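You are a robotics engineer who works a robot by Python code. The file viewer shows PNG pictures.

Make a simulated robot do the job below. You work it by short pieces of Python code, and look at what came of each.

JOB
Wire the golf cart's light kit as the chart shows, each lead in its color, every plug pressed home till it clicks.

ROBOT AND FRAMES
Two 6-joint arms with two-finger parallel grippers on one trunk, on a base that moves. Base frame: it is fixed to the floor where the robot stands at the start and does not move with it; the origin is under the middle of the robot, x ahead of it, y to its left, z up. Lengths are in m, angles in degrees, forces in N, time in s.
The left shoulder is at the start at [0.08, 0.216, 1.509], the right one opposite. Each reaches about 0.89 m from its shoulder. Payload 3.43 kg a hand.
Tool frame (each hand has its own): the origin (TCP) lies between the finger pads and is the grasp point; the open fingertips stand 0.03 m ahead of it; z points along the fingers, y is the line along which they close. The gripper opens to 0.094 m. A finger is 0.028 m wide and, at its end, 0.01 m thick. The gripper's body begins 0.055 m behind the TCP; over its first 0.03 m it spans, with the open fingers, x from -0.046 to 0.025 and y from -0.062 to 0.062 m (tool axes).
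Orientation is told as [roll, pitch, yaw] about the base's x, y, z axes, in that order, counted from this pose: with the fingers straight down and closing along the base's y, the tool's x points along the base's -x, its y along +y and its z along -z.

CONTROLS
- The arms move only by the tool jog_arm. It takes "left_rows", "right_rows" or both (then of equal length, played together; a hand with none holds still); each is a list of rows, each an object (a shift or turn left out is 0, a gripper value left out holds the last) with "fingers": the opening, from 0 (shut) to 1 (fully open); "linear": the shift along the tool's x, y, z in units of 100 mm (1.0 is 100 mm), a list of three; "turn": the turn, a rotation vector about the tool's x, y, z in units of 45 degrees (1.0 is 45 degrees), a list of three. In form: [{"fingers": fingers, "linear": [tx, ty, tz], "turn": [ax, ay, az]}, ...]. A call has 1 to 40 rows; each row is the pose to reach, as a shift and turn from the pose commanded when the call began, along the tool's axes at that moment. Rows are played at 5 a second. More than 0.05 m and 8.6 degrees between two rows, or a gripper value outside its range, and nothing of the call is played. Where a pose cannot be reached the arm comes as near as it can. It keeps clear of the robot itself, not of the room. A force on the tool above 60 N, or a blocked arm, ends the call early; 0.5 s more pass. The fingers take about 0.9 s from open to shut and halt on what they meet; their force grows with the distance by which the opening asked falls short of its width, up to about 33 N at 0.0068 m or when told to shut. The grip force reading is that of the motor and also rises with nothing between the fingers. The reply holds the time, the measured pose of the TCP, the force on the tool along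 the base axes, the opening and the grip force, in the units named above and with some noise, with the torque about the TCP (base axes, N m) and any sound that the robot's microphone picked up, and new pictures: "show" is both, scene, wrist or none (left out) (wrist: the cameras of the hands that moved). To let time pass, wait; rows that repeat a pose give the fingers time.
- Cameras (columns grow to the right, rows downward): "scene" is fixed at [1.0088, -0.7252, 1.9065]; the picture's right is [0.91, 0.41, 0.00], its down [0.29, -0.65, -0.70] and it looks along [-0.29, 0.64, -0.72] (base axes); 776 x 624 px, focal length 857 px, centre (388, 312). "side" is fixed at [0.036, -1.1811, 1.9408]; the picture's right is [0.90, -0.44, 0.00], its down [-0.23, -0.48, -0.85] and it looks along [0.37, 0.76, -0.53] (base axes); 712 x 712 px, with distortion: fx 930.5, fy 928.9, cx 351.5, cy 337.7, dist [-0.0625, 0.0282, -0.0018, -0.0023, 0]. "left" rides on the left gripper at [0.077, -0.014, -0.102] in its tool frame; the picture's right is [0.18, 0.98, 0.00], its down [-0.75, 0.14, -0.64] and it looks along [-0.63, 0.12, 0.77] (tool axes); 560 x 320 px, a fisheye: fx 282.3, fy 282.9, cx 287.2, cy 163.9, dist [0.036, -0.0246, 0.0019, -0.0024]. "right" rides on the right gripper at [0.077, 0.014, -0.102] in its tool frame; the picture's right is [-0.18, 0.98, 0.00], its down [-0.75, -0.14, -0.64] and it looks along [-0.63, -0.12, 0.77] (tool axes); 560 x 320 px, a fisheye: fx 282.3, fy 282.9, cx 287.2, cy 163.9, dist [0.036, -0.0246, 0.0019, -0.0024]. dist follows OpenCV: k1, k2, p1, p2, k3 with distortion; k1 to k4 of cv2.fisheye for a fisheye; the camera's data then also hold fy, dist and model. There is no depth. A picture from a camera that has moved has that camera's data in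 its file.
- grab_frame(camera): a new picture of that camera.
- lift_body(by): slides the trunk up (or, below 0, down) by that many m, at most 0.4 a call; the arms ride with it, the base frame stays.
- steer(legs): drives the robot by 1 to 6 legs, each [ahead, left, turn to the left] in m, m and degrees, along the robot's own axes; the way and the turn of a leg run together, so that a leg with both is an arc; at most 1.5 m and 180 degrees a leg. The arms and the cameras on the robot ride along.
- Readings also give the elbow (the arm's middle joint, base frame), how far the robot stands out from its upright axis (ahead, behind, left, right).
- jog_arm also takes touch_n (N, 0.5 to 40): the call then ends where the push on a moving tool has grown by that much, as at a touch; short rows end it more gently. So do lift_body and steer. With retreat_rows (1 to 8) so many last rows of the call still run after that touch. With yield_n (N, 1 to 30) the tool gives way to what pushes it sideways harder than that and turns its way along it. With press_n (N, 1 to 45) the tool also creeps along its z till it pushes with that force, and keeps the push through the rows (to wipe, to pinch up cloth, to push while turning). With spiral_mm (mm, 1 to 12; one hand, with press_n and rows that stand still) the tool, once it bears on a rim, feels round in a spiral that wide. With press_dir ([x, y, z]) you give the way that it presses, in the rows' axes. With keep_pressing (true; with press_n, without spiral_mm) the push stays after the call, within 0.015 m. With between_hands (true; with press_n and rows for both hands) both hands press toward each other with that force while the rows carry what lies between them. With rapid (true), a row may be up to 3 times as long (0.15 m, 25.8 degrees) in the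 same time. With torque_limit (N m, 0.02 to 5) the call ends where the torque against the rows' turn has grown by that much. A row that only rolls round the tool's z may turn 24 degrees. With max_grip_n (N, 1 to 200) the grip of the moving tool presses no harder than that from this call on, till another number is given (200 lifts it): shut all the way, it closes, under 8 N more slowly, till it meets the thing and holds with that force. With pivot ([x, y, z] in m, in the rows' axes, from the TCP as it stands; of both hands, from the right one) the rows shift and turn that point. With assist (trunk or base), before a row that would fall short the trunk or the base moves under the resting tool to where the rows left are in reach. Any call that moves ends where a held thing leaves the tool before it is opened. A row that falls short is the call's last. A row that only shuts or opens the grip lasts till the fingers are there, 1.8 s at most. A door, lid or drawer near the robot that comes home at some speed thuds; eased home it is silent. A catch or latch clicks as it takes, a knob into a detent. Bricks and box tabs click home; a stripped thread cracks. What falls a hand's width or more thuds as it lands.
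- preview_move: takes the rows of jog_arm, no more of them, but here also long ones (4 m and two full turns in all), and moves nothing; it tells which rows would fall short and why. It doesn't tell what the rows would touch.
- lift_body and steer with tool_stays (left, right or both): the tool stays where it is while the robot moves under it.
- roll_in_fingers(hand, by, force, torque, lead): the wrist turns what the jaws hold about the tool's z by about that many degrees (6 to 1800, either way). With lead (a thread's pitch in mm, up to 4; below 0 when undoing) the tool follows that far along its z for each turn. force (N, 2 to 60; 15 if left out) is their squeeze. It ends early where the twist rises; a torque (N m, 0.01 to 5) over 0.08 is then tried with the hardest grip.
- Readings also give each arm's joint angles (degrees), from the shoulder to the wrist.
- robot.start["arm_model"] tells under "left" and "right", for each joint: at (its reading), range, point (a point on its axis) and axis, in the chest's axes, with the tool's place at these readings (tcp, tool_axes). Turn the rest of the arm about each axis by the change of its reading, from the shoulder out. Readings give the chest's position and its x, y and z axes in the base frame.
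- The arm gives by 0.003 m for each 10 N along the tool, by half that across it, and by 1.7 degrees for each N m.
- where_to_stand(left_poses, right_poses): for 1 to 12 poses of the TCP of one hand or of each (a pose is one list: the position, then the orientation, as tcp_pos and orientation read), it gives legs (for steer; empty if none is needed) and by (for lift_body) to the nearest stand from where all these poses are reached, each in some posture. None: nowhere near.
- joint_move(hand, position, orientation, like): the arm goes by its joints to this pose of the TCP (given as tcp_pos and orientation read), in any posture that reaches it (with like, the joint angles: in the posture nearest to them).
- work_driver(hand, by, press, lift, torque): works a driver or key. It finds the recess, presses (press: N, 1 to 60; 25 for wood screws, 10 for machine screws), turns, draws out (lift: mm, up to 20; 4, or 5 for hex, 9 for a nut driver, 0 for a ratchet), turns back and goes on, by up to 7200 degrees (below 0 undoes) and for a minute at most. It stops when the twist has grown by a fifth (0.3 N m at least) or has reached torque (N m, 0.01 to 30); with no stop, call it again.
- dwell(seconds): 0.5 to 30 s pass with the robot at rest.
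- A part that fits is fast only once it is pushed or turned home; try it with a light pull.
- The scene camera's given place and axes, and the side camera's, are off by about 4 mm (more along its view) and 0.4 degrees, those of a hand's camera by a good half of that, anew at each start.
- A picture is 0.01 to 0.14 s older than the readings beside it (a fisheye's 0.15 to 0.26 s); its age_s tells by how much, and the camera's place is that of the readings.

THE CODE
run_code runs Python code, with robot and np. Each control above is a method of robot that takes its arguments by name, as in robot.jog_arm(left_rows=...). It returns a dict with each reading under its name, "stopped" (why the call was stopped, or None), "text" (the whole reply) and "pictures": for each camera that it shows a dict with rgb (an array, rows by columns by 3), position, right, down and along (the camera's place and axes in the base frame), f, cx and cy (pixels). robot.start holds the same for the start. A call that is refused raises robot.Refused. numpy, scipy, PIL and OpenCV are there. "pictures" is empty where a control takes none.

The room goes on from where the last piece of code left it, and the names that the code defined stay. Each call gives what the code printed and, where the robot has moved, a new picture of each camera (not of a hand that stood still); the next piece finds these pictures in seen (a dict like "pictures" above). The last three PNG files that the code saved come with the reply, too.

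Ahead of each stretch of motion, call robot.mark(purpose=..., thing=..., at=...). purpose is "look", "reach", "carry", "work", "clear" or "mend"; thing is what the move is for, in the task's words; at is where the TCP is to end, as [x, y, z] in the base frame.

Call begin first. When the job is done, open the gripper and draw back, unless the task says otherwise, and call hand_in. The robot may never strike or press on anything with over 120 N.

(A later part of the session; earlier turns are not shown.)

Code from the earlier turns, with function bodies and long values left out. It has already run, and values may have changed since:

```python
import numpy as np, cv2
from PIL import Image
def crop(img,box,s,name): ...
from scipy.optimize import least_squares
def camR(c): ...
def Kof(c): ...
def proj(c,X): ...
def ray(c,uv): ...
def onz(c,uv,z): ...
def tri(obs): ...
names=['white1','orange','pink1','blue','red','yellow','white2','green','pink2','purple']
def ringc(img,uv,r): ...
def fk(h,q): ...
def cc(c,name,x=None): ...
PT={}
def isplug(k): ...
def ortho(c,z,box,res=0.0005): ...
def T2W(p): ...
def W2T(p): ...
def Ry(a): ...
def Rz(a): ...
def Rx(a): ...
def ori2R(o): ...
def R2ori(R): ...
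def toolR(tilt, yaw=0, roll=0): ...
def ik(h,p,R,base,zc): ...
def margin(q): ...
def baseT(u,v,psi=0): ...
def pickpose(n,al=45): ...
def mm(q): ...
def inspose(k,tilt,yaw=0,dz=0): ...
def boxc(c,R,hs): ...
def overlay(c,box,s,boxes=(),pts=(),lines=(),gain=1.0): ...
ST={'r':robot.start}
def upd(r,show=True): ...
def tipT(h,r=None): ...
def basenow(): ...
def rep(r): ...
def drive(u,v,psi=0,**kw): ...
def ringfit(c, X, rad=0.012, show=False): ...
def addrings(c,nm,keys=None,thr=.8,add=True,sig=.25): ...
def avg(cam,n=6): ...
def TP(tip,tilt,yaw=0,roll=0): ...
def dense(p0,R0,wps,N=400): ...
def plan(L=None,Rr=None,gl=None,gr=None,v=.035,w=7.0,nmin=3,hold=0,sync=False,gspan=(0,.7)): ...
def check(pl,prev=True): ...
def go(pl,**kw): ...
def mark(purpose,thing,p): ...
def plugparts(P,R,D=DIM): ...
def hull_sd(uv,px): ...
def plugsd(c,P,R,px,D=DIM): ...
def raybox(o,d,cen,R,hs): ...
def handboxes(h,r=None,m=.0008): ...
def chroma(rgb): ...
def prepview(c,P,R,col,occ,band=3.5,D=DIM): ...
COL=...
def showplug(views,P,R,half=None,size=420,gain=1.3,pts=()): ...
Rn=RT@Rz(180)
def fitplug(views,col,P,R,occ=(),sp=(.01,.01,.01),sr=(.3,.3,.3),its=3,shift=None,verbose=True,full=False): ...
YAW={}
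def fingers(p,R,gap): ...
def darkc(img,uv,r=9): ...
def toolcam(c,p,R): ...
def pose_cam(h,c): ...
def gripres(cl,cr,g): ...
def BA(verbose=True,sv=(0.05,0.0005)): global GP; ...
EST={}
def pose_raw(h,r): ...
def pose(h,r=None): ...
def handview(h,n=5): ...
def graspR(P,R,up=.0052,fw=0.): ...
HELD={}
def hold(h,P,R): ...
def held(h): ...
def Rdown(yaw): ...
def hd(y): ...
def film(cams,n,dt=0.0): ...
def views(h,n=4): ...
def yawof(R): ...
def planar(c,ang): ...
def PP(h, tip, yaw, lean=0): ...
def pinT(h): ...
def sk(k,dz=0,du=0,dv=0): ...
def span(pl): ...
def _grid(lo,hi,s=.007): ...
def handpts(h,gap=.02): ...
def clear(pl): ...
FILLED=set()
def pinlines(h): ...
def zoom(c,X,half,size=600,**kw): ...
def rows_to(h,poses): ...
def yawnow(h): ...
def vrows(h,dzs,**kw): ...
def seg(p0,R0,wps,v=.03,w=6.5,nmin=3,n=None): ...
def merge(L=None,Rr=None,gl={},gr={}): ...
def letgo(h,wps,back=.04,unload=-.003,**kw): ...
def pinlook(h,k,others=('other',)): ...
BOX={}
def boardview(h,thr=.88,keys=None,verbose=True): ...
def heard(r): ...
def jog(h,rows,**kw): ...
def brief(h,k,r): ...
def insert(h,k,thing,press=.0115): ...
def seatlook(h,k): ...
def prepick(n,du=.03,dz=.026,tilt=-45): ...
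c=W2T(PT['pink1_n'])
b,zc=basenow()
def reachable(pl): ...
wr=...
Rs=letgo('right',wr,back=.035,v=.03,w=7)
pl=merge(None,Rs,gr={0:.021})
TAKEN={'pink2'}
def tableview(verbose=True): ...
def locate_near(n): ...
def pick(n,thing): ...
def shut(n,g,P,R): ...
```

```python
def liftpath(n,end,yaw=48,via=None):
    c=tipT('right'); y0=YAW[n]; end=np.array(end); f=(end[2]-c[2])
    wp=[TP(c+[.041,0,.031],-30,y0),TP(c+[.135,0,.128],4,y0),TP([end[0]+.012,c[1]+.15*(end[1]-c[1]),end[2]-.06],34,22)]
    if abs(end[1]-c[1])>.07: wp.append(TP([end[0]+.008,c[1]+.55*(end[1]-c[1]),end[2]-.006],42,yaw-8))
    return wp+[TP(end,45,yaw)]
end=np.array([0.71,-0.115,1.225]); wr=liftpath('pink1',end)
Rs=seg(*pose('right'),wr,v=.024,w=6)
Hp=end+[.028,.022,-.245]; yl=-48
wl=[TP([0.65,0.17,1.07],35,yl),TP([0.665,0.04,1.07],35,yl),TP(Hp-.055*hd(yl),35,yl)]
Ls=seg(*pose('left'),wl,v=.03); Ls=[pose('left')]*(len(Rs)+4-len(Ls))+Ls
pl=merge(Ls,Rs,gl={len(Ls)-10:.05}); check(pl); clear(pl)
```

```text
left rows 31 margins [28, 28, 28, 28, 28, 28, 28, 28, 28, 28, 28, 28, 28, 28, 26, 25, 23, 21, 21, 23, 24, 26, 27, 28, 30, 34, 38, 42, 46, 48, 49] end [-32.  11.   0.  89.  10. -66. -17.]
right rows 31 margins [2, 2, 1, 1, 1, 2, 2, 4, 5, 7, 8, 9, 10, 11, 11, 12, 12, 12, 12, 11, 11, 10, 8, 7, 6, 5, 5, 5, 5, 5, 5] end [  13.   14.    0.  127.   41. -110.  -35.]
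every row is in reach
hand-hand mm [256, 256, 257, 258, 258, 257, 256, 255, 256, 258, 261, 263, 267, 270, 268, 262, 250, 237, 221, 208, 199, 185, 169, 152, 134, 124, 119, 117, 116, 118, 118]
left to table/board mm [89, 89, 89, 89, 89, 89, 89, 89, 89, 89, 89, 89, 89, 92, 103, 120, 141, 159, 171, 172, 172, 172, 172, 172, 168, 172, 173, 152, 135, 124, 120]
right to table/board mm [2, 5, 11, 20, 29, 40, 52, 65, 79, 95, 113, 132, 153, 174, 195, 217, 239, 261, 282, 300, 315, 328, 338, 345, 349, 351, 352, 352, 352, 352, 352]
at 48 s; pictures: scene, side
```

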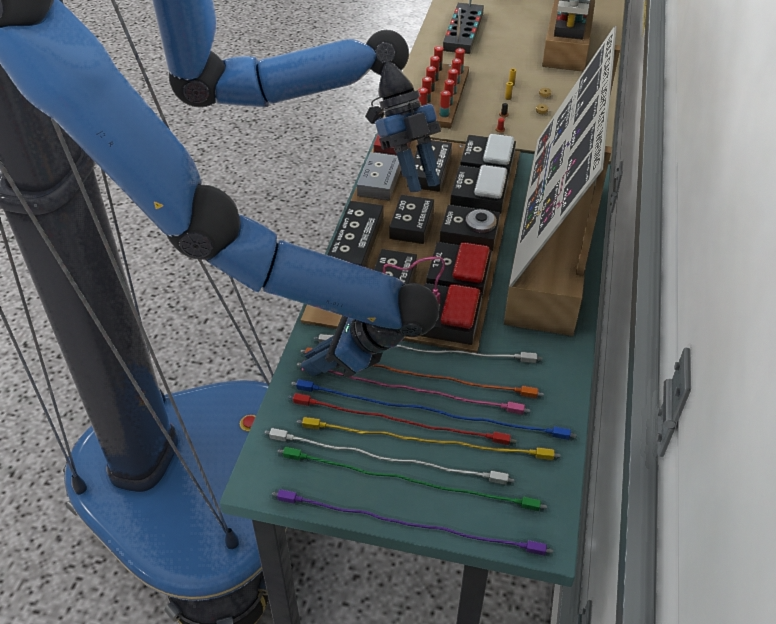

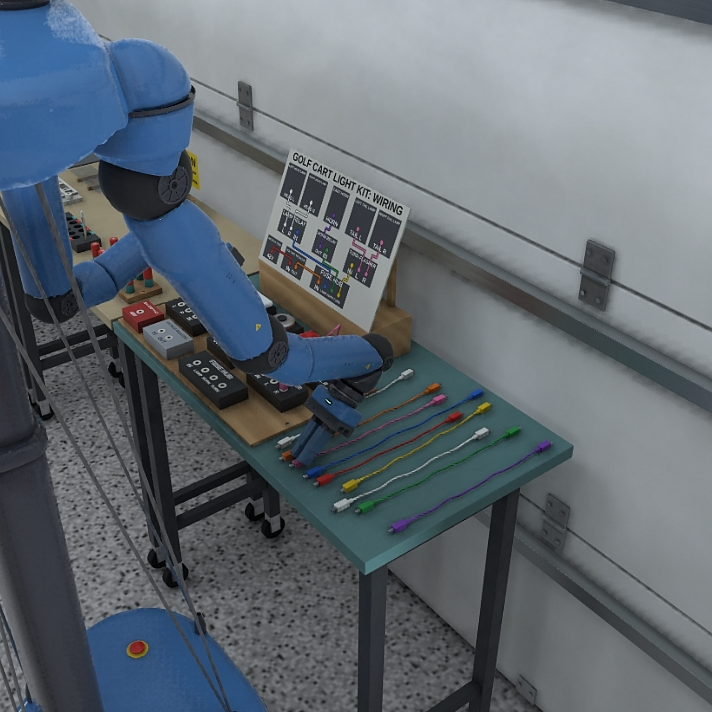

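```python
def colmap(c,col):
    rgb=c['rgb'].astype(float)
    if col.startswith('white'):
        return np.clip((rgb.min(2)-95)/45,0,1)*np.clip(1.6-(rgb.max(2)-rgb.min(2))/25,0,1)
    q=np.array(COL[col.rstrip('12')],float); q=q/q.sum()-1/3; ch=chroma(rgb); ch-=ch.mean(2,keepdims=True); nq=np.linalg.norm(q)
    s=ch@q/nq; per=np.linalg.norm(ch-s[...,None]*q/nq,axis=2); return np.clip(s/nq*1.6,0,1)*np.clip(1.5-3*per/np.maximum(s,1e-3),0,1)
def findhang(V,col,Hp,rng=(.04,.04,.03)):
    G=np.array(np.meshgrid(*[np.arange(-r,r+1e-6,.002) for r in rng])).reshape(3,-1).T+Hp; W=T2W(G); sc=np.zeros(len(G))
    for c in V:
        m=colmap(c,col).astype(np.float32); px=c['f']/np.linalg.norm(T2W(Hp)-c['position']); m=cv2.GaussianBlur(m,(0,0),max(1,px*.0028))
        for dz,w in((-.007,1),(0,1),(.007,1),(-.022,-.7)):
            u=proj(c,W+[0,0,dz]); from scipy.ndimage import map_coordinates
            sc+=w*map_coordinates(m,[u[:,1],u[:,0]],order=1)
    i=sc.argmax(); return W[i],sc[i]
def measure_hang(col,Hp,yl,use=(0,1,2),X=None):
    V=views('left',3); V=[V[i] for i in use]
    if X is None: X,s=findhang(V,col,Hp); print('found',W2T(X),round(s,2))
    P,R=fitplug(V,col,X,Rdown(yl),handboxes('left'),sp=(.01,.01,.01),sr=(.6,.2,.2),shift=[.05,1,1][:len(V)]); print('plug',W2T(P),'axis',W2T(R[:,0]),'yaw',round(yawof(R),1),'tip',tipT('left'))
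    Image.fromarray(showplug(V,P,R)).save('a.png'); return P,R
mark('carry','pink lead',wr[-1][0]); r=go(pl)
```

```text
t 54.4 stopped: None ["left joints allow a turn about the tool's z of: [150.0, -190.0]", "right joints allow a turn about the tool's z of: [200.0, -130.0]"] base [0.1748 0.0572] 0.2 zc 1.5072
  l tip [ 0.7026 -0.0533  0.9789] ori [  0.  -35.  -47.8] F [0.  0.1 0.8] gap 0.0502 0.0 q [-33  11   0  88  10 -65 -16]
  r tip [ 0.7099 -0.1142  1.2236] ori [ -0.  -45.2  48.3] F [-0.5  0.1  0.1] gap 0.011 33.2 q [  14   14    0  127   42 -110  -36]
at 54 s; pictures: scene, right, left, side
```

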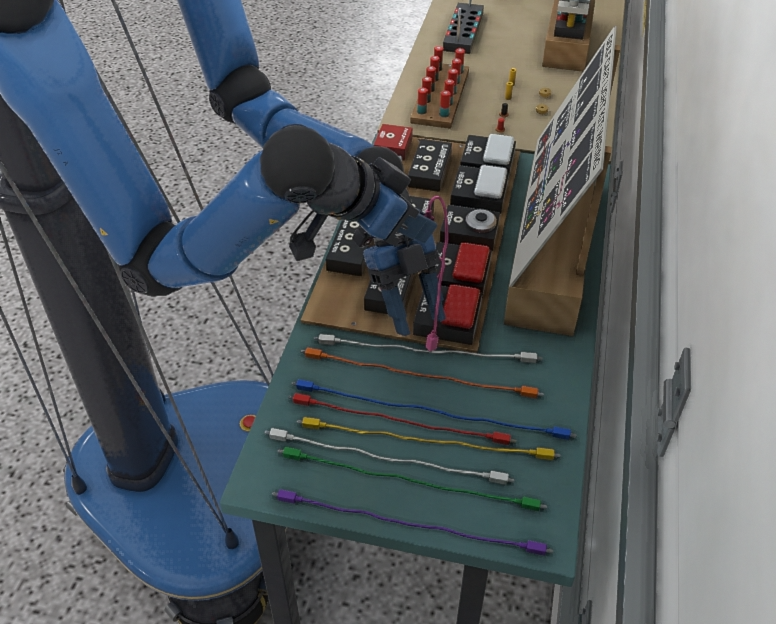

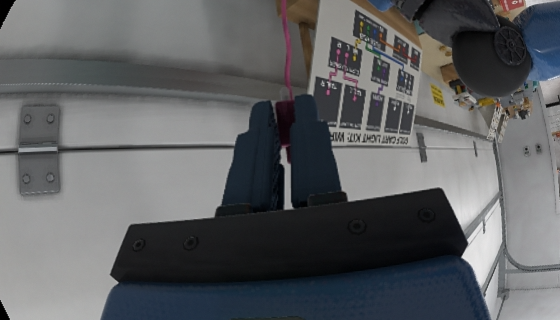

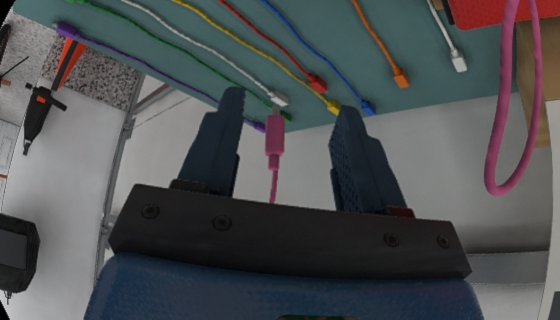

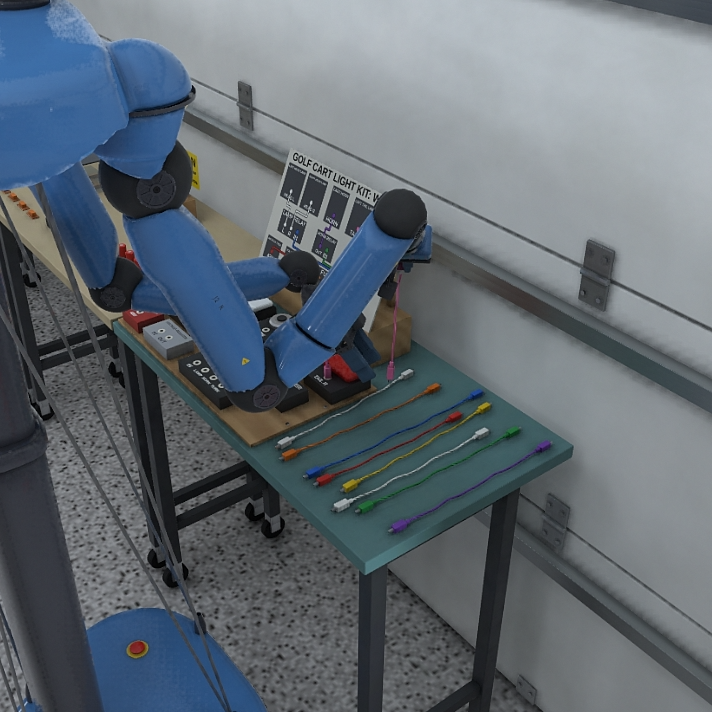

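```python
P,R=measure_hang('pink1',Hp,-48)
```

```text
found [ 0.73  -0.081  0.978] 8.46
pink1 d mm [-2.1 -1.2 -1.5] deg [-0.5  1.1 -3.2] sig [0.4 0.1 1. ] [1.7 1.4 0.4] shift,dil [ 0.   0.  -0.  -0.2  0.7  0.5  0.1  1.3  0.4] npx [762, 276, 244] rms 0.18
plug [ 0.7281 -0.0807  0.9801] axis [-0.0547 -0.0235 -0.9982] yaw -47.5 tip [ 0.7024 -0.0529  0.9798]
at 56 s; pictures: a.png
```

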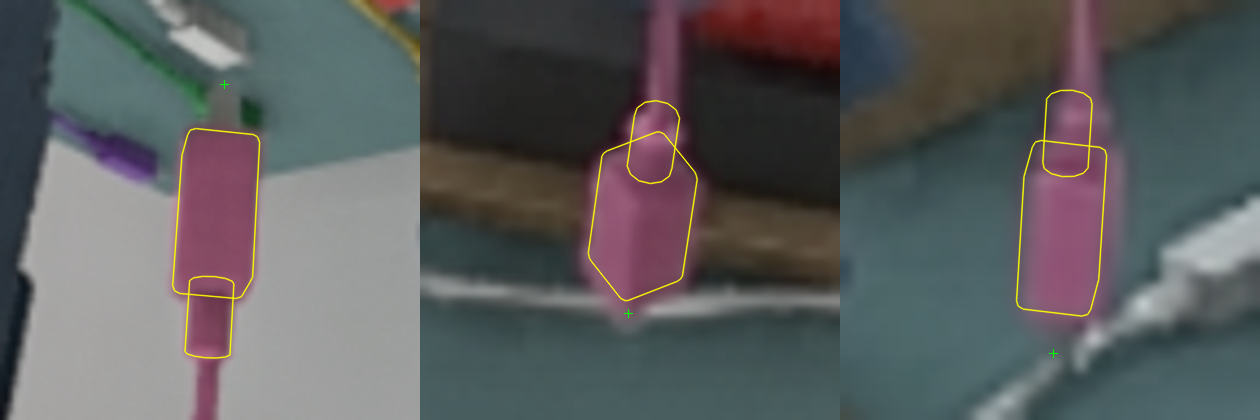

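```python
def grab(col,P,R,thing):
    yl=float(np.clip(yawof(R),yawnow('left')-15,yawnow('left')+15)); ax=W2T(R[:,0]); lean=np.degrees(np.arctan2(ax@hd(yl),-ax[2]))*.7
    g=TP(W2T(P)+0.002*hd(yl)+[0,0,-0.001],35+lean,yl)
    ps=seg(*pose('left'),[g],v=.012,w=3); pl=merge(ps+[ps[-1]],None,gl={len(ps)//2:.03,len(ps):0.0})
    mark('reach',thing,g[0]); r=jog('left',pl[0]['left_rows']); print('gap',r['left_finger_gap'],r['left_finger_force'],'F',r['left_force'],r['stopped'])
    V=views('left',3); p,Rh=pose('left'); c0,Rp0=planar([.0008,0,.028],35)
    Pn,Rn_=fitplug(V[:2],col,p+Rh@c0,Rh@Rp0,handboxes('left'),sp=(.003,.0003,.0015),sr=(.005,.04,.005),shift=[.05,1]); hold('left',Pn,Rn_)
    a=HELD['left'][1][:,0]; HELD['left']=planar(HELD['left'][0],np.degrees(np.arctan2(a[0],a[2]))); HELD['left']=(HELD['left'][0]+[0,-.0002,0],HELD['left'][1])
    Image.fromarray(np.vstack([showplug(V,*held('left'),gain=1.6),np.hstack([zoom(c,Pn,int(max(16,c['f']*.033/np.linalg.norm(Pn-c['position']))),420,gain=1.6) for c in V])])).save('a.png')
grab('pink1',P,R,'pink lead')
wl=[PP('left',[0.69,-0.01,1.04],-42),PP('left',[0.68,0.10,1.055],-33),PP('left',sk('TAILL',.09,-.004,-.012),-27),PP('left',sk('TAILL',.012),-25)]
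wr=[PP('right',[0.66,-0.07,1.17],44),PP('right',[0.60,0.0,1.085],36),PP('right',[0.57,0.06,1.0],30)]
Ls=seg(*pose('left'),wl,v=.027); Rs=seg(*pose('right'),wr,n=len(Ls))
pl=merge(Ls,Rs); check(pl); span(pl); clear(pl)
```

```text
gap 0.0113 33.3 F [-0.4, 0.1, 0.2] None
pink1 d mm [ 0.6 -0.6  3.8] deg [-0.   0.2  0.1] sig [0.5 0.2 1. ] [0.3 1.8 0.3] shift,dil [-0.  -0.   0.7  1.8 -0.1  0.8] npx [351, 144] rms 0.32
in hand left [-1.9 -0.6 30.7] axis [0.5765 0.0012 0.8171] tip [10.7 -0.6 48.7]
box (229, 61, 345, 177) scale 3.6206896551724137
box (413, 321, 457, 365) scale 9.545454545454545
box (376, 354, 410, 388) scale 12.352941176470589
left rows 21 margins [50, 48, 46, 42, 39, 36, 33, 32, 31, 28, 26, 26, 27, 30, 33, 36, 40, 44, 47, 49, 49] end [ -4.  -5.   0.  97.  14. -59. -25.]
right rows 21 margins [5, 5, 6, 7, 9, 10, 8, 7, 7, 7, 7, 8, 9, 10, 12, 14, 16, 19, 20, 22, 22] end [-38. -23.   0. 125.  -7. -57.  10.]
every row is in reach
span [0.242 0.232 0.215 0.192 0.168 0.149 0.137 0.132 0.132 0.137 0.145 0.158 0.172 0.184 0.194 0.202 0.206 0.209 0.21  0.21  0.21 ]
hand-hand mm [86, 78, 67, 54, 44, 39, 38, 39, 44, 56, 72, 88, 100, 108, 115, 117, 115, 112, 108, 105, 104]
left to table/board mm [110, 118, 131, 148, 166, 181, 190, 171, 161, 164, 165, 160, 147, 129, 110, 87, 63, 41, 25, 15, 12]
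right to table/board mm [350, 347, 343, 336, 328, 319, 309, 298, 286, 274, 261, 248, 235, 221, 191, 167, 141, 128, 118, 112, 110]
at 58 s; pictures: scene, left, side, a.png
```

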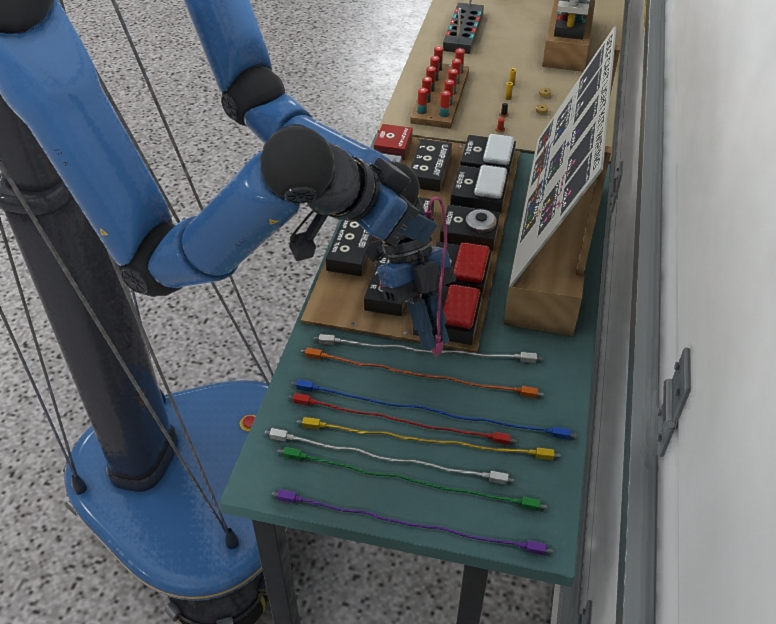

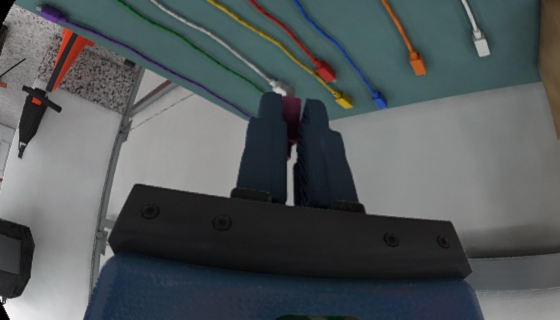

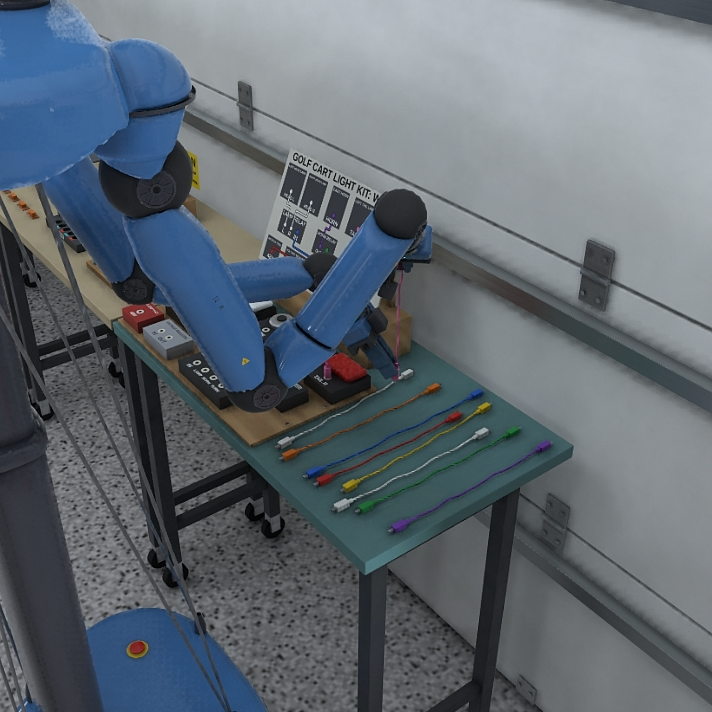

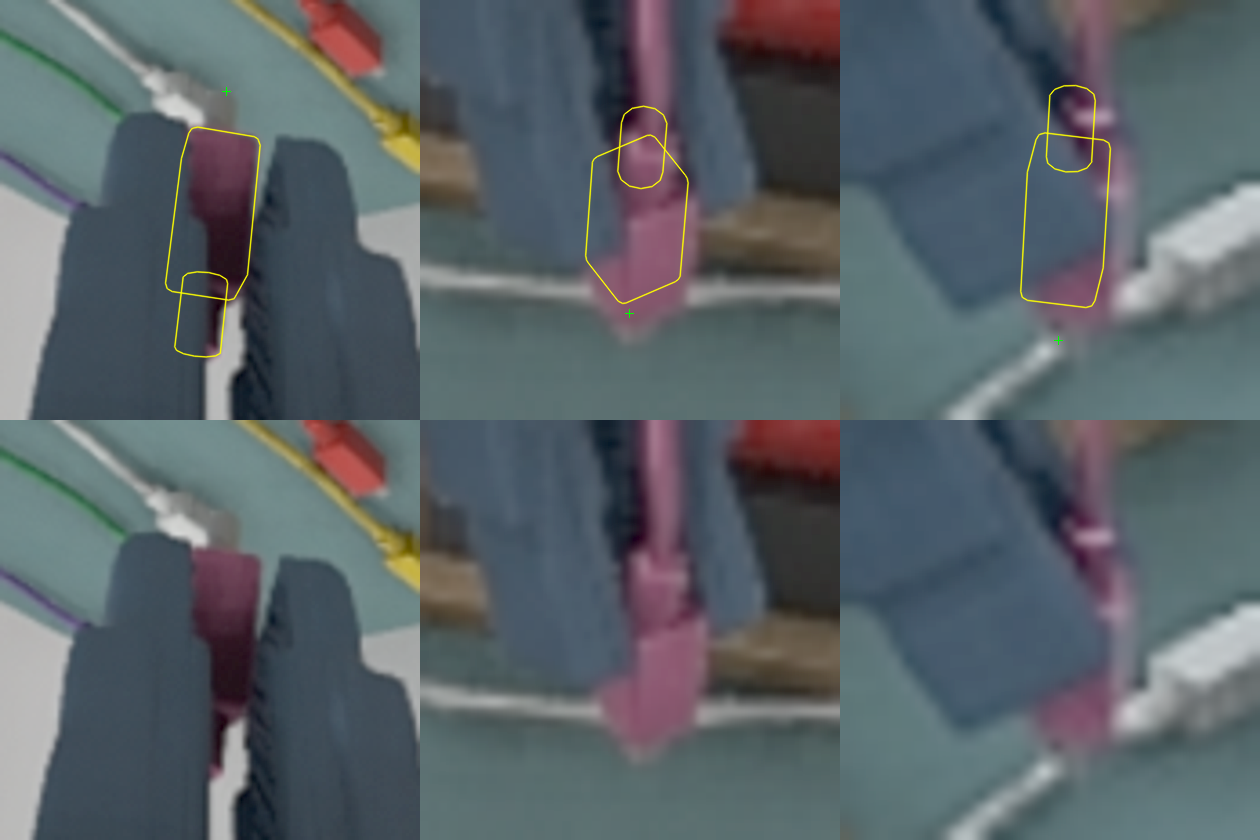

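```python
V=views('left',5); p,Rh=pose('left'); c0,Rp0=planar([-.004,0,.034],35)
Pn,Rn_=fitplug(V,'pink1',p+Rh@c0,Rh@Rp0,handboxes('left',m=0),sp=(.005,.0005,.005),sr=(.005,.1,.005),shift=[.05,.7,.7],its=4); hold('left',Pn,Rn_)
fb=fingers(p,Rh,.0113)
Image.fromarray(np.vstack([showplug(V,Pn,Rn_,gain=1.6),np.hstack([zoom(c,Pn,int(max(16,c['f']*.033/np.linalg.norm(Pn-c['position']))),420,gain=1.6,boxes=fb) for c in V])])).save('a.png')
```

```text
pink1 d mm [-0.4 -0.6 -0.7] deg [-0.   0.2  0.1] sig [0.4 0.2 0.8] [0.3 1.7 0.2] shift,dil [-0.   0.  -0.   0.2 -0.   0.5  0.5  0.7  0.3] npx [423, 177, 138] rms 0.31
in hand left [-3.6 -0.6 33.2] axis [0.5769 0.0009 0.8168] tip [ 9.1 -0.6 51.2]
box (230, 62, 344, 176) scale 3.6842105263157894
box (414, 323, 458, 367) scale 9.545454545454545
box (378, 355, 412, 389) scale 12.352941176470589
at 58 s; pictures: a.png
```

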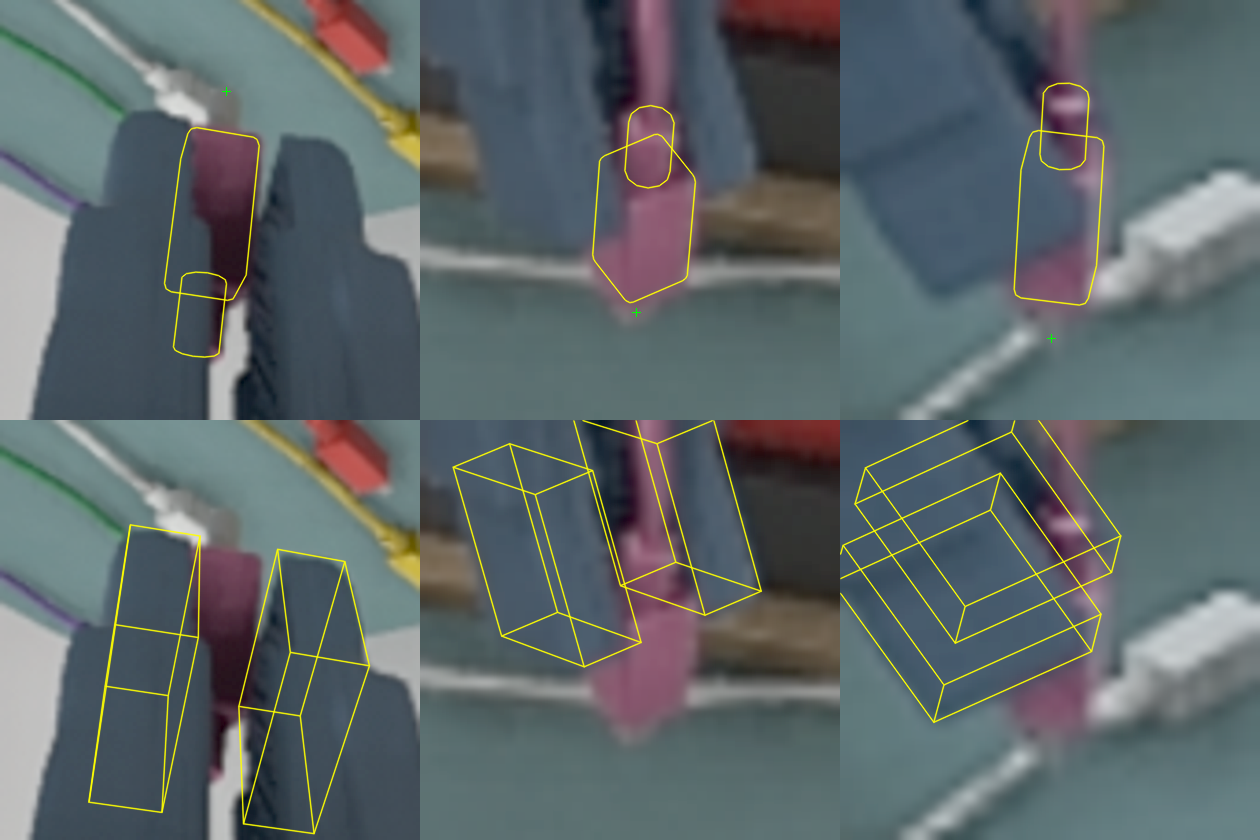

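```python
HELD['left']=planar([-.0036,0,.0337],35.2); HELD['left']=(HELD['left'][0]+[0,-.0004,0],HELD['left'][1])
wl=[PP('left',[0.70,-0.01,1.035],-42),PP('left',[0.685,0.10,1.055],-33),PP('left',sk('TAILL',.09,-.004,-.012),-27),PP('left',sk('TAILL',.012),-25)]
wr=[PP('right',[0.675,-0.105,1.18],44),PP('right',[0.61,-0.01,1.095],36),PP('right',[0.57,0.06,1.0],30)]
Ls=seg(*pose('left'),wl,v=.027); Rs=seg(*pose('right'),wr,n=len(Ls))
pl=merge(Ls,Rs); check(pl,False); span(pl); clear(pl)
if reachable(pl):
    mark('carry','pink lead to TAIL L',wl[-1][0]); r=go(pl); vs=pinlook('left','TAILL')
```

```text
left rows 21 margins [50, 48, 46, 42, 39, 36, 34, 32, 31, 29, 26, 26, 27, 29, 32, 35, 39, 43, 46, 48, 49] end [ -4.  -6.   0.  98.  14. -59. -25.]
right rows 21 margins [5, 5, 6, 7, 9, 9, 8, 7, 7, 7, 7, 8, 9, 11, 12, 14, 16, 19, 20, 22, 22] end [-38. -23.   0. 125.  -7. -57.  10.]
span [0.244 0.234 0.217 0.196 0.174 0.157 0.147 0.142 0.141 0.143 0.15  0.161 0.173 0.184 0.193 0.2   0.204 0.207 0.209 0.21  0.21 ]
hand-hand mm [86, 80, 73, 67, 63, 56, 53, 53, 58, 67, 80, 92, 102, 109, 114, 116, 114, 111, 108, 105, 105]
left to table/board mm [108, 116, 129, 146, 163, 178, 176, 170, 160, 164, 165, 160, 146, 129, 109, 87, 63, 41, 25, 15, 12]
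right to table/board mm [350, 347, 341, 332, 321, 311, 300, 290, 280, 270, 259, 247, 235, 222, 187, 168, 142, 128, 119, 113, 111]
t 62.5 stopped: None ["left joints allow a turn about the tool's z of: [140.0, -190.0]", "right joints allow a turn about the tool's z of: [160.0, -180.0]"] base [0.1748 0.0572] 0.2 zc 1.5072
  l tip [0.6946 0.1976 0.9245] ori [ -0.3 -35.4 -25. ] F [ 0.   0.2 -0.5] gap 0.0112 32.8 q [ -4  -6   0  97  15 -59 -26]
  r tip [0.5652 0.057  1.0233] ori [  0.3 -45.   29.6] F [ 0.1 -0.4  1.2] gap 0.011 32.9 q [-38 -23   0 125  -7 -57  10]
left rings ['HORN', 'TAILL'] corr deg [-0.02  0.01  0.02] mm [ 0.2 -0.3 -0.7] res [-0. -0.  0. -0.]
right rings ['HR_IN', 'HR_OUT', 'TAILL'] corr deg [ 0.05  0.06 -0.  ] mm [ 1.2  0.7 -0.1] res [ 0.   0.1 -0.2 -0.   0.2 -0. ]
pin - socket [ 0.7  0.3 11.4]
at 62 s; pictures: scene, right, left, side, a.png
```

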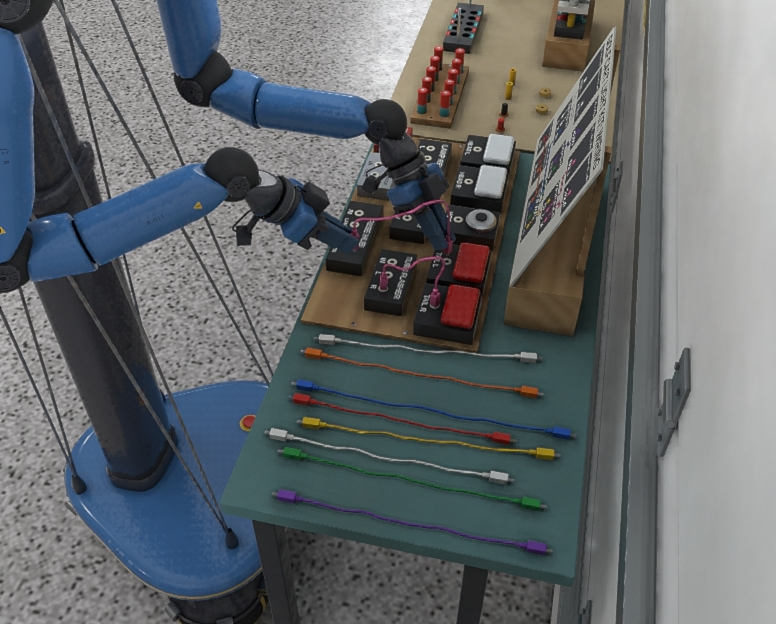

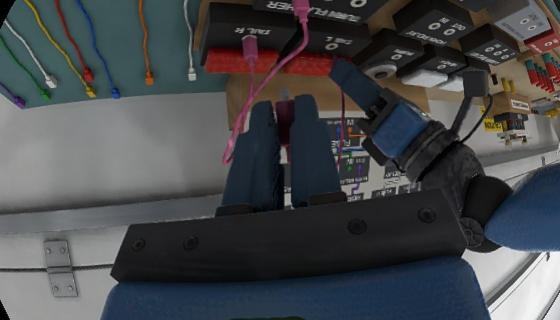

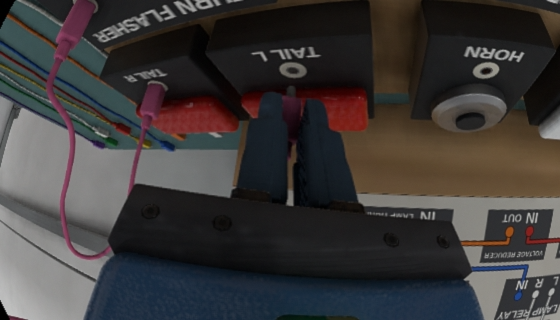

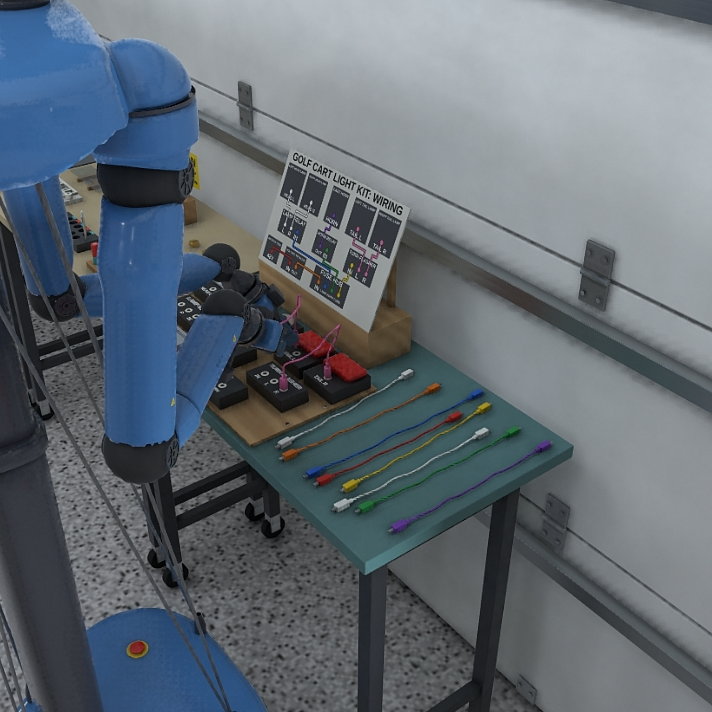

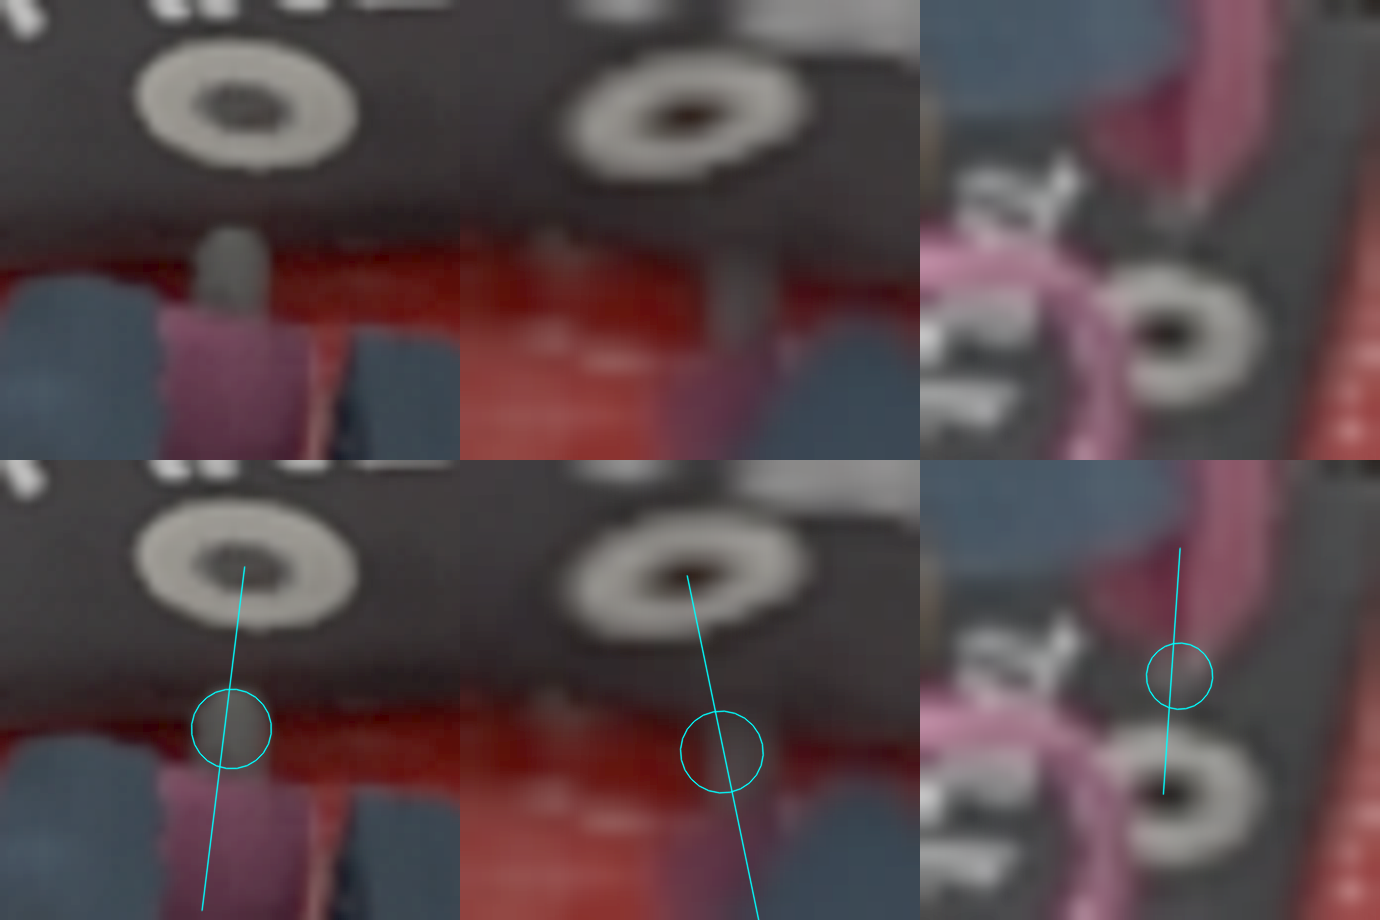

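```python
def pinfix(h,pts,w=1.0):
    obs=[(BOX[i][0],(np.array(p)-[460*i,0]+.5)/BOX[i][2]+BOX[i][1][:2]-.5) for i,p in pts.items()]
    X,e=tri(obs); p,Rh=pose(h); d=w*Rh.T@(X-[0,0,.003]-T2W(pinT(h))); print('pin fix mm',(d*1e3).round(1),e); HELD[h]=(HELD[h][0]+d,HELD[h][1])
pinfix('left',{0:(233,268),1:(737,288)})
ok=insert('left','TAILL','pink lead plug into TAIL L',press=.0105); seatlook('left','TAILL')
```

```text
pin fix mm [ 0.8 -0.  -1.1] [array([-0. , -0.3]), array([-0. ,  0.1])]
t 64.3 pin-socket [-0.9 -0.1 -2.6] F [1.5 2.9 2.8] []  gap 0.0112
NOT IN
box (256, 63, 322, 129) scale 6.96969696969697
box (316, 35, 346, 65) scale 15.333333333333334
box (434, 246, 458, 270) scale 19.166666666666668
at 64 s; pictures: scene, left, side, a.png
```

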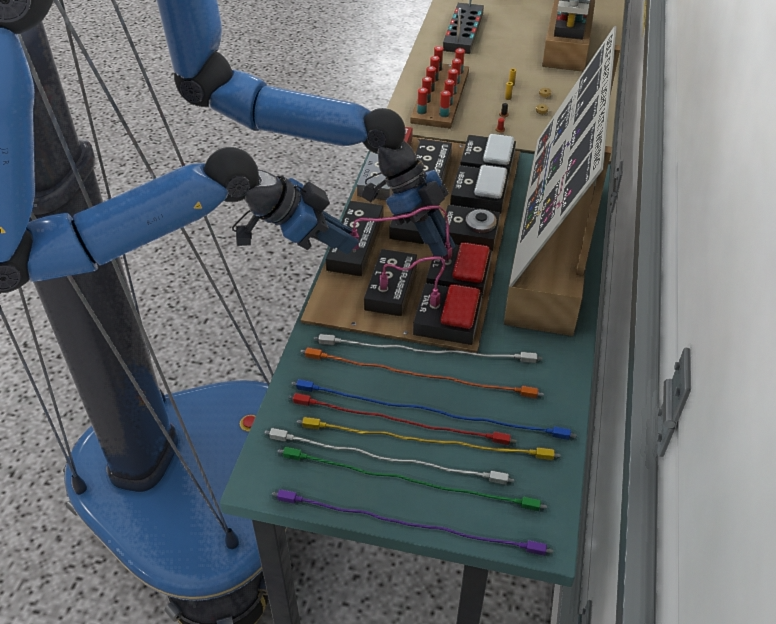

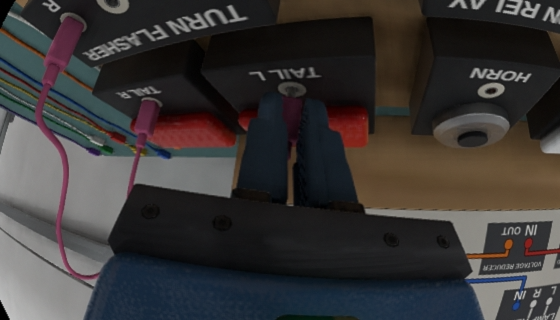

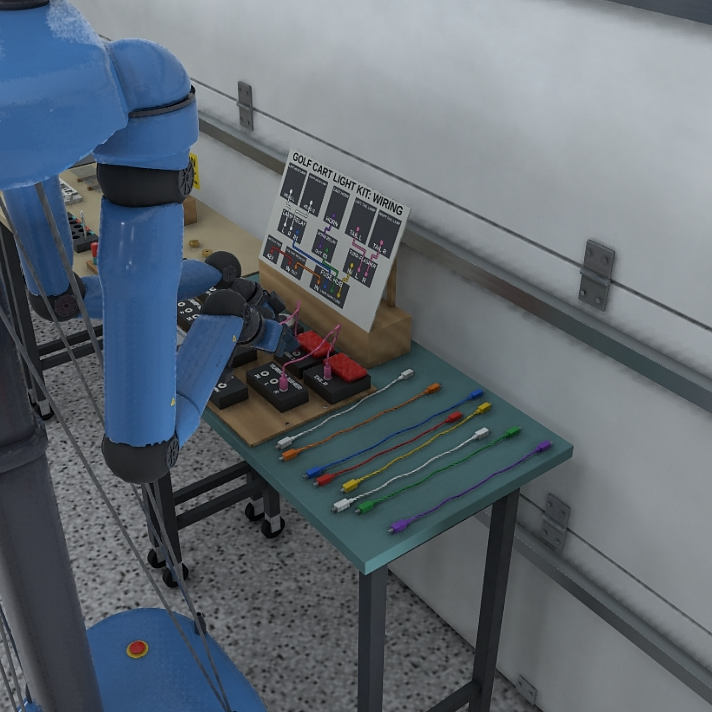

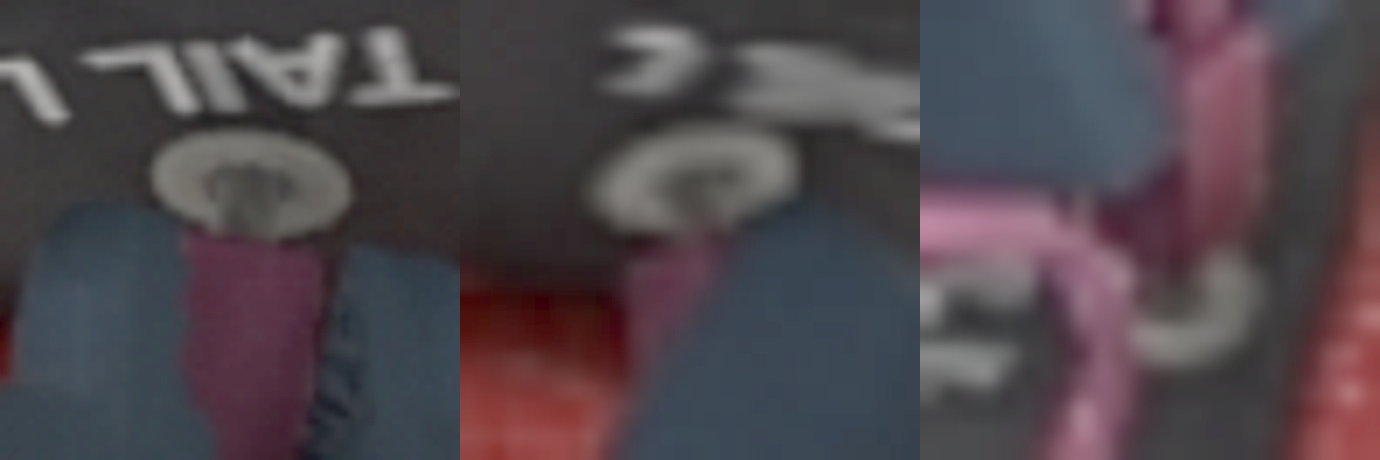

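```python
def press(h,k,d,over=.0055):
    r=ST['r']; F=np.array(r[h+'_force']); lat=np.clip(F*[1,1,0]*.0004,-.0016,.0016); p,R=pose(h)
    dz=(.010+d[2]*1e-3)+over-F[2]*.0005; FILLED.add(k)
    rows=[dict(linear=(R.T@(lat*min(1,(i+1)/2)+[0,0,-dz*(i+1)/6])*10).tolist()) for i in range(6)]
    r=jog(h,rows,touch_n=25); d=brief(h,k,r)
    if not heard(r): print('NO SNAP'); return False
    return pull(h,k,d)
def pull(h,k,d):
    r=ST['r']; fz=r[h+'_force'][2]; up=(fz+4.2)/2.15e3
    r=jog(h,vrows(h,[up*.4,up*.8,up,up])); d2=brief(h,k,r)
    ok=(r[h+'_force'][2]<-2) and d2[2]-d[2]<1.8 and not heard(r); print('HOLDS' if ok else 'CHECK PULL'); return ok
def insert(h,k,thing):
    y=yawnow(h); z0=(pinT(h)-sk(k))[2]; e=(pinT(h)-sk(k))*[1,1,0]
    zs=[z0*.78,z0*.52,z0*.27,.0008,-.0015,-.0035,-.005]; fs=[.45,.05,0,0,0,0,0]
    ps=[PP(h,sk(k,z)+e*f,y) for z,f in zip(zs,fs)]
    mark('work',thing,PP(h,sk(k,-.01),y)[0]); FILLED.add(k)
    r=jog(h,rows_to(h,ps),touch_n=7); d=brief(h,k,r)
    if d[2]>-2.0: print('NOT IN'); return False
    return press(h,k,d)
ok=press('left','TAILL',np.array([-.9,-.1,-2.6])); seatlook('left','TAILL')
```

```text
t 65.9 pin-socket [  0.3   0.  -10. ] F [-0.7  1.4 12.2] ['heard: snap']  gap 0.0112
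t 66.7 pin-socket [-0.3 -0.  -9.6] F [ 1.  -1.7 -1.8] []  gap 0.0112
CHECK PULL
box (253, 75, 321, 143) scale 6.764705882352941
box (316, 35, 346, 65) scale 15.333333333333334
box (434, 246, 458, 270) scale 19.166666666666668
at 67 s; pictures: scene, left, side, a.png
```

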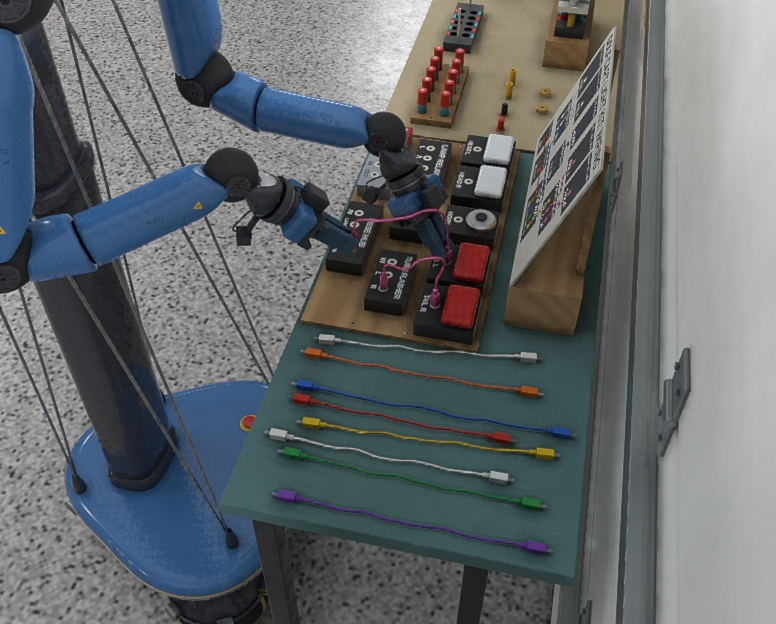

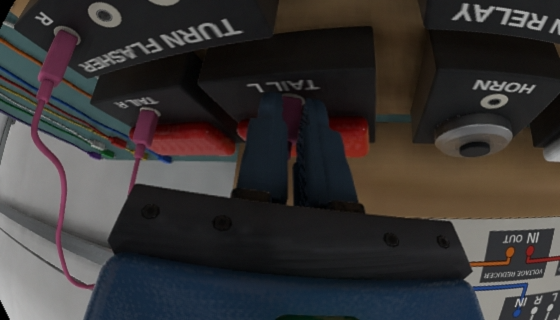

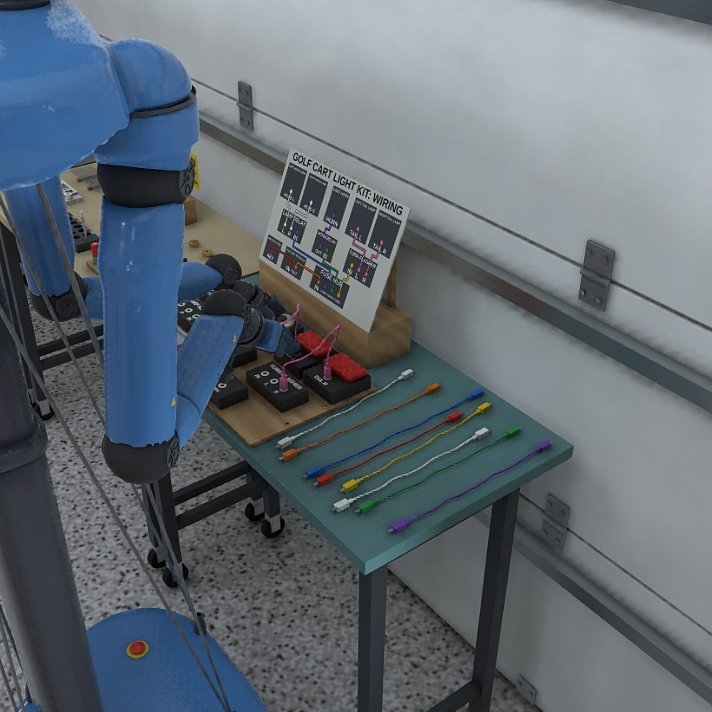

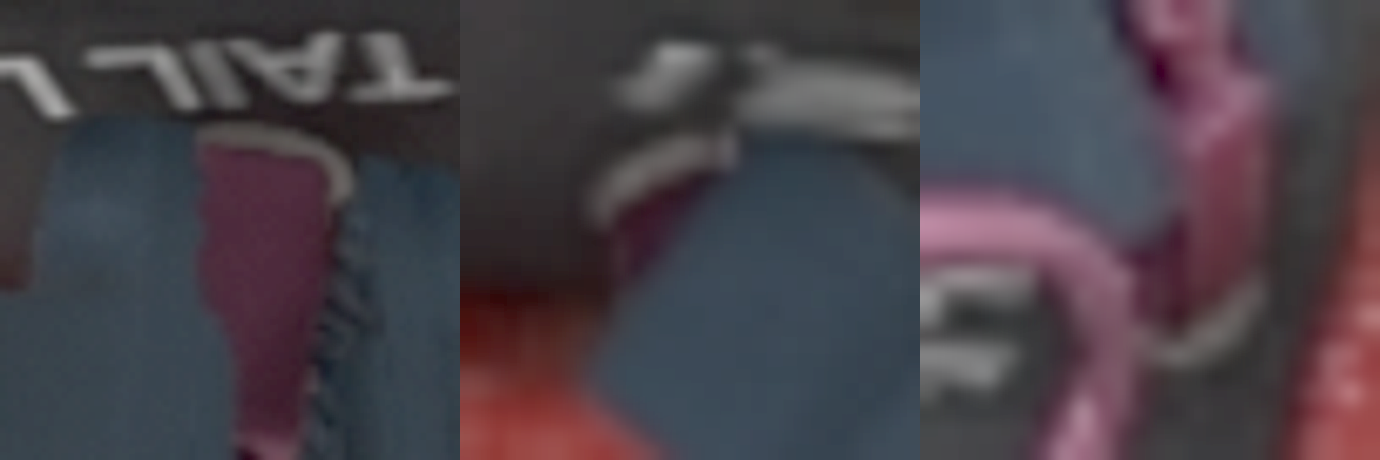

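```python
def pull(h,k,d):
    r=ST['r']; fz=r[h+'_force'][2]; up=(fz+5.2)/2.1e3
    r=jog(h,vrows(h,[up*.4,up*.8,up,up])); d2=brief(h,k,r)
    ok=(r[h+'_force'][2]<-2) and d2[2]-d[2]<1.8 and not heard(r); print('HOLDS' if ok else 'CHECK PULL'); return ok
r=jog('left',vrows('left',[.0018,.0018,.0018])); d=brief('left','TAILL',r)
if d[2]<-8.8 and r['left_force'][2]<-3:
    HELD['left']=None; handview('right',2); boardview('right',verbose=False)
    Ls=letgo('left',[TP([0.655,0.25,0.975],35,-35),TP([0.645,0.31,0.985],35,-48)],unload=-.002,v=.03)
    wr=[PP('right',[0.568,0.11,0.975],14),PP('right',sk('TF_L',.04,-.014,0),2),PP('right',sk('TF_L',.012),0)]
    Rs=[pose('right')]*6+seg(*pose('right'),wr,v=.02)
    pl=merge(Ls,Rs,gl={0:.026}); check(pl,False); clear(pl)
    if reachable(pl):
        mark('carry','pink lead to TURN FLASHER L',wr[-1][0]); r=go(pl); vs=pinlook('right','TF_L')
```

```text
t 67.4 pin-socket [ 0.1  0.1 -9.9] F [ 1.9 -0.5 -8. ] []  gap 0.0112
left rows 17 margins [54, 54, 54, 52, 46, 41, 37, 36, 31, 26, 24, 24, 24, 24, 24, 24, 24] end [ 24.  -4.   0. 107.  33. -91. -68.]
right rows 17 margins [22, 22, 22, 22, 22, 22, 22, 24, 27, 31, 35, 40, 44, 45, 46, 48, 48] end [-59.  -1.   0.  88. -42. -66.  69.]
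hand-hand mm [104, 104, 104, 102, 103, 110, 123, 138, 154, 162, 154, 138, 125, 118, 118, 120, 120]
left to table/board mm [2, 2, 2, 10, 30, 50, 68, 79, 85, 87, 87, 87, 87, 87, 87, 87, 87]
right to table/board mm [112, 112, 112, 112, 112, 112, 111, 108, 101, 92, 81, 70, 57, 43, 27, 16, 12]
at 67 s; pictures: scene, side
```

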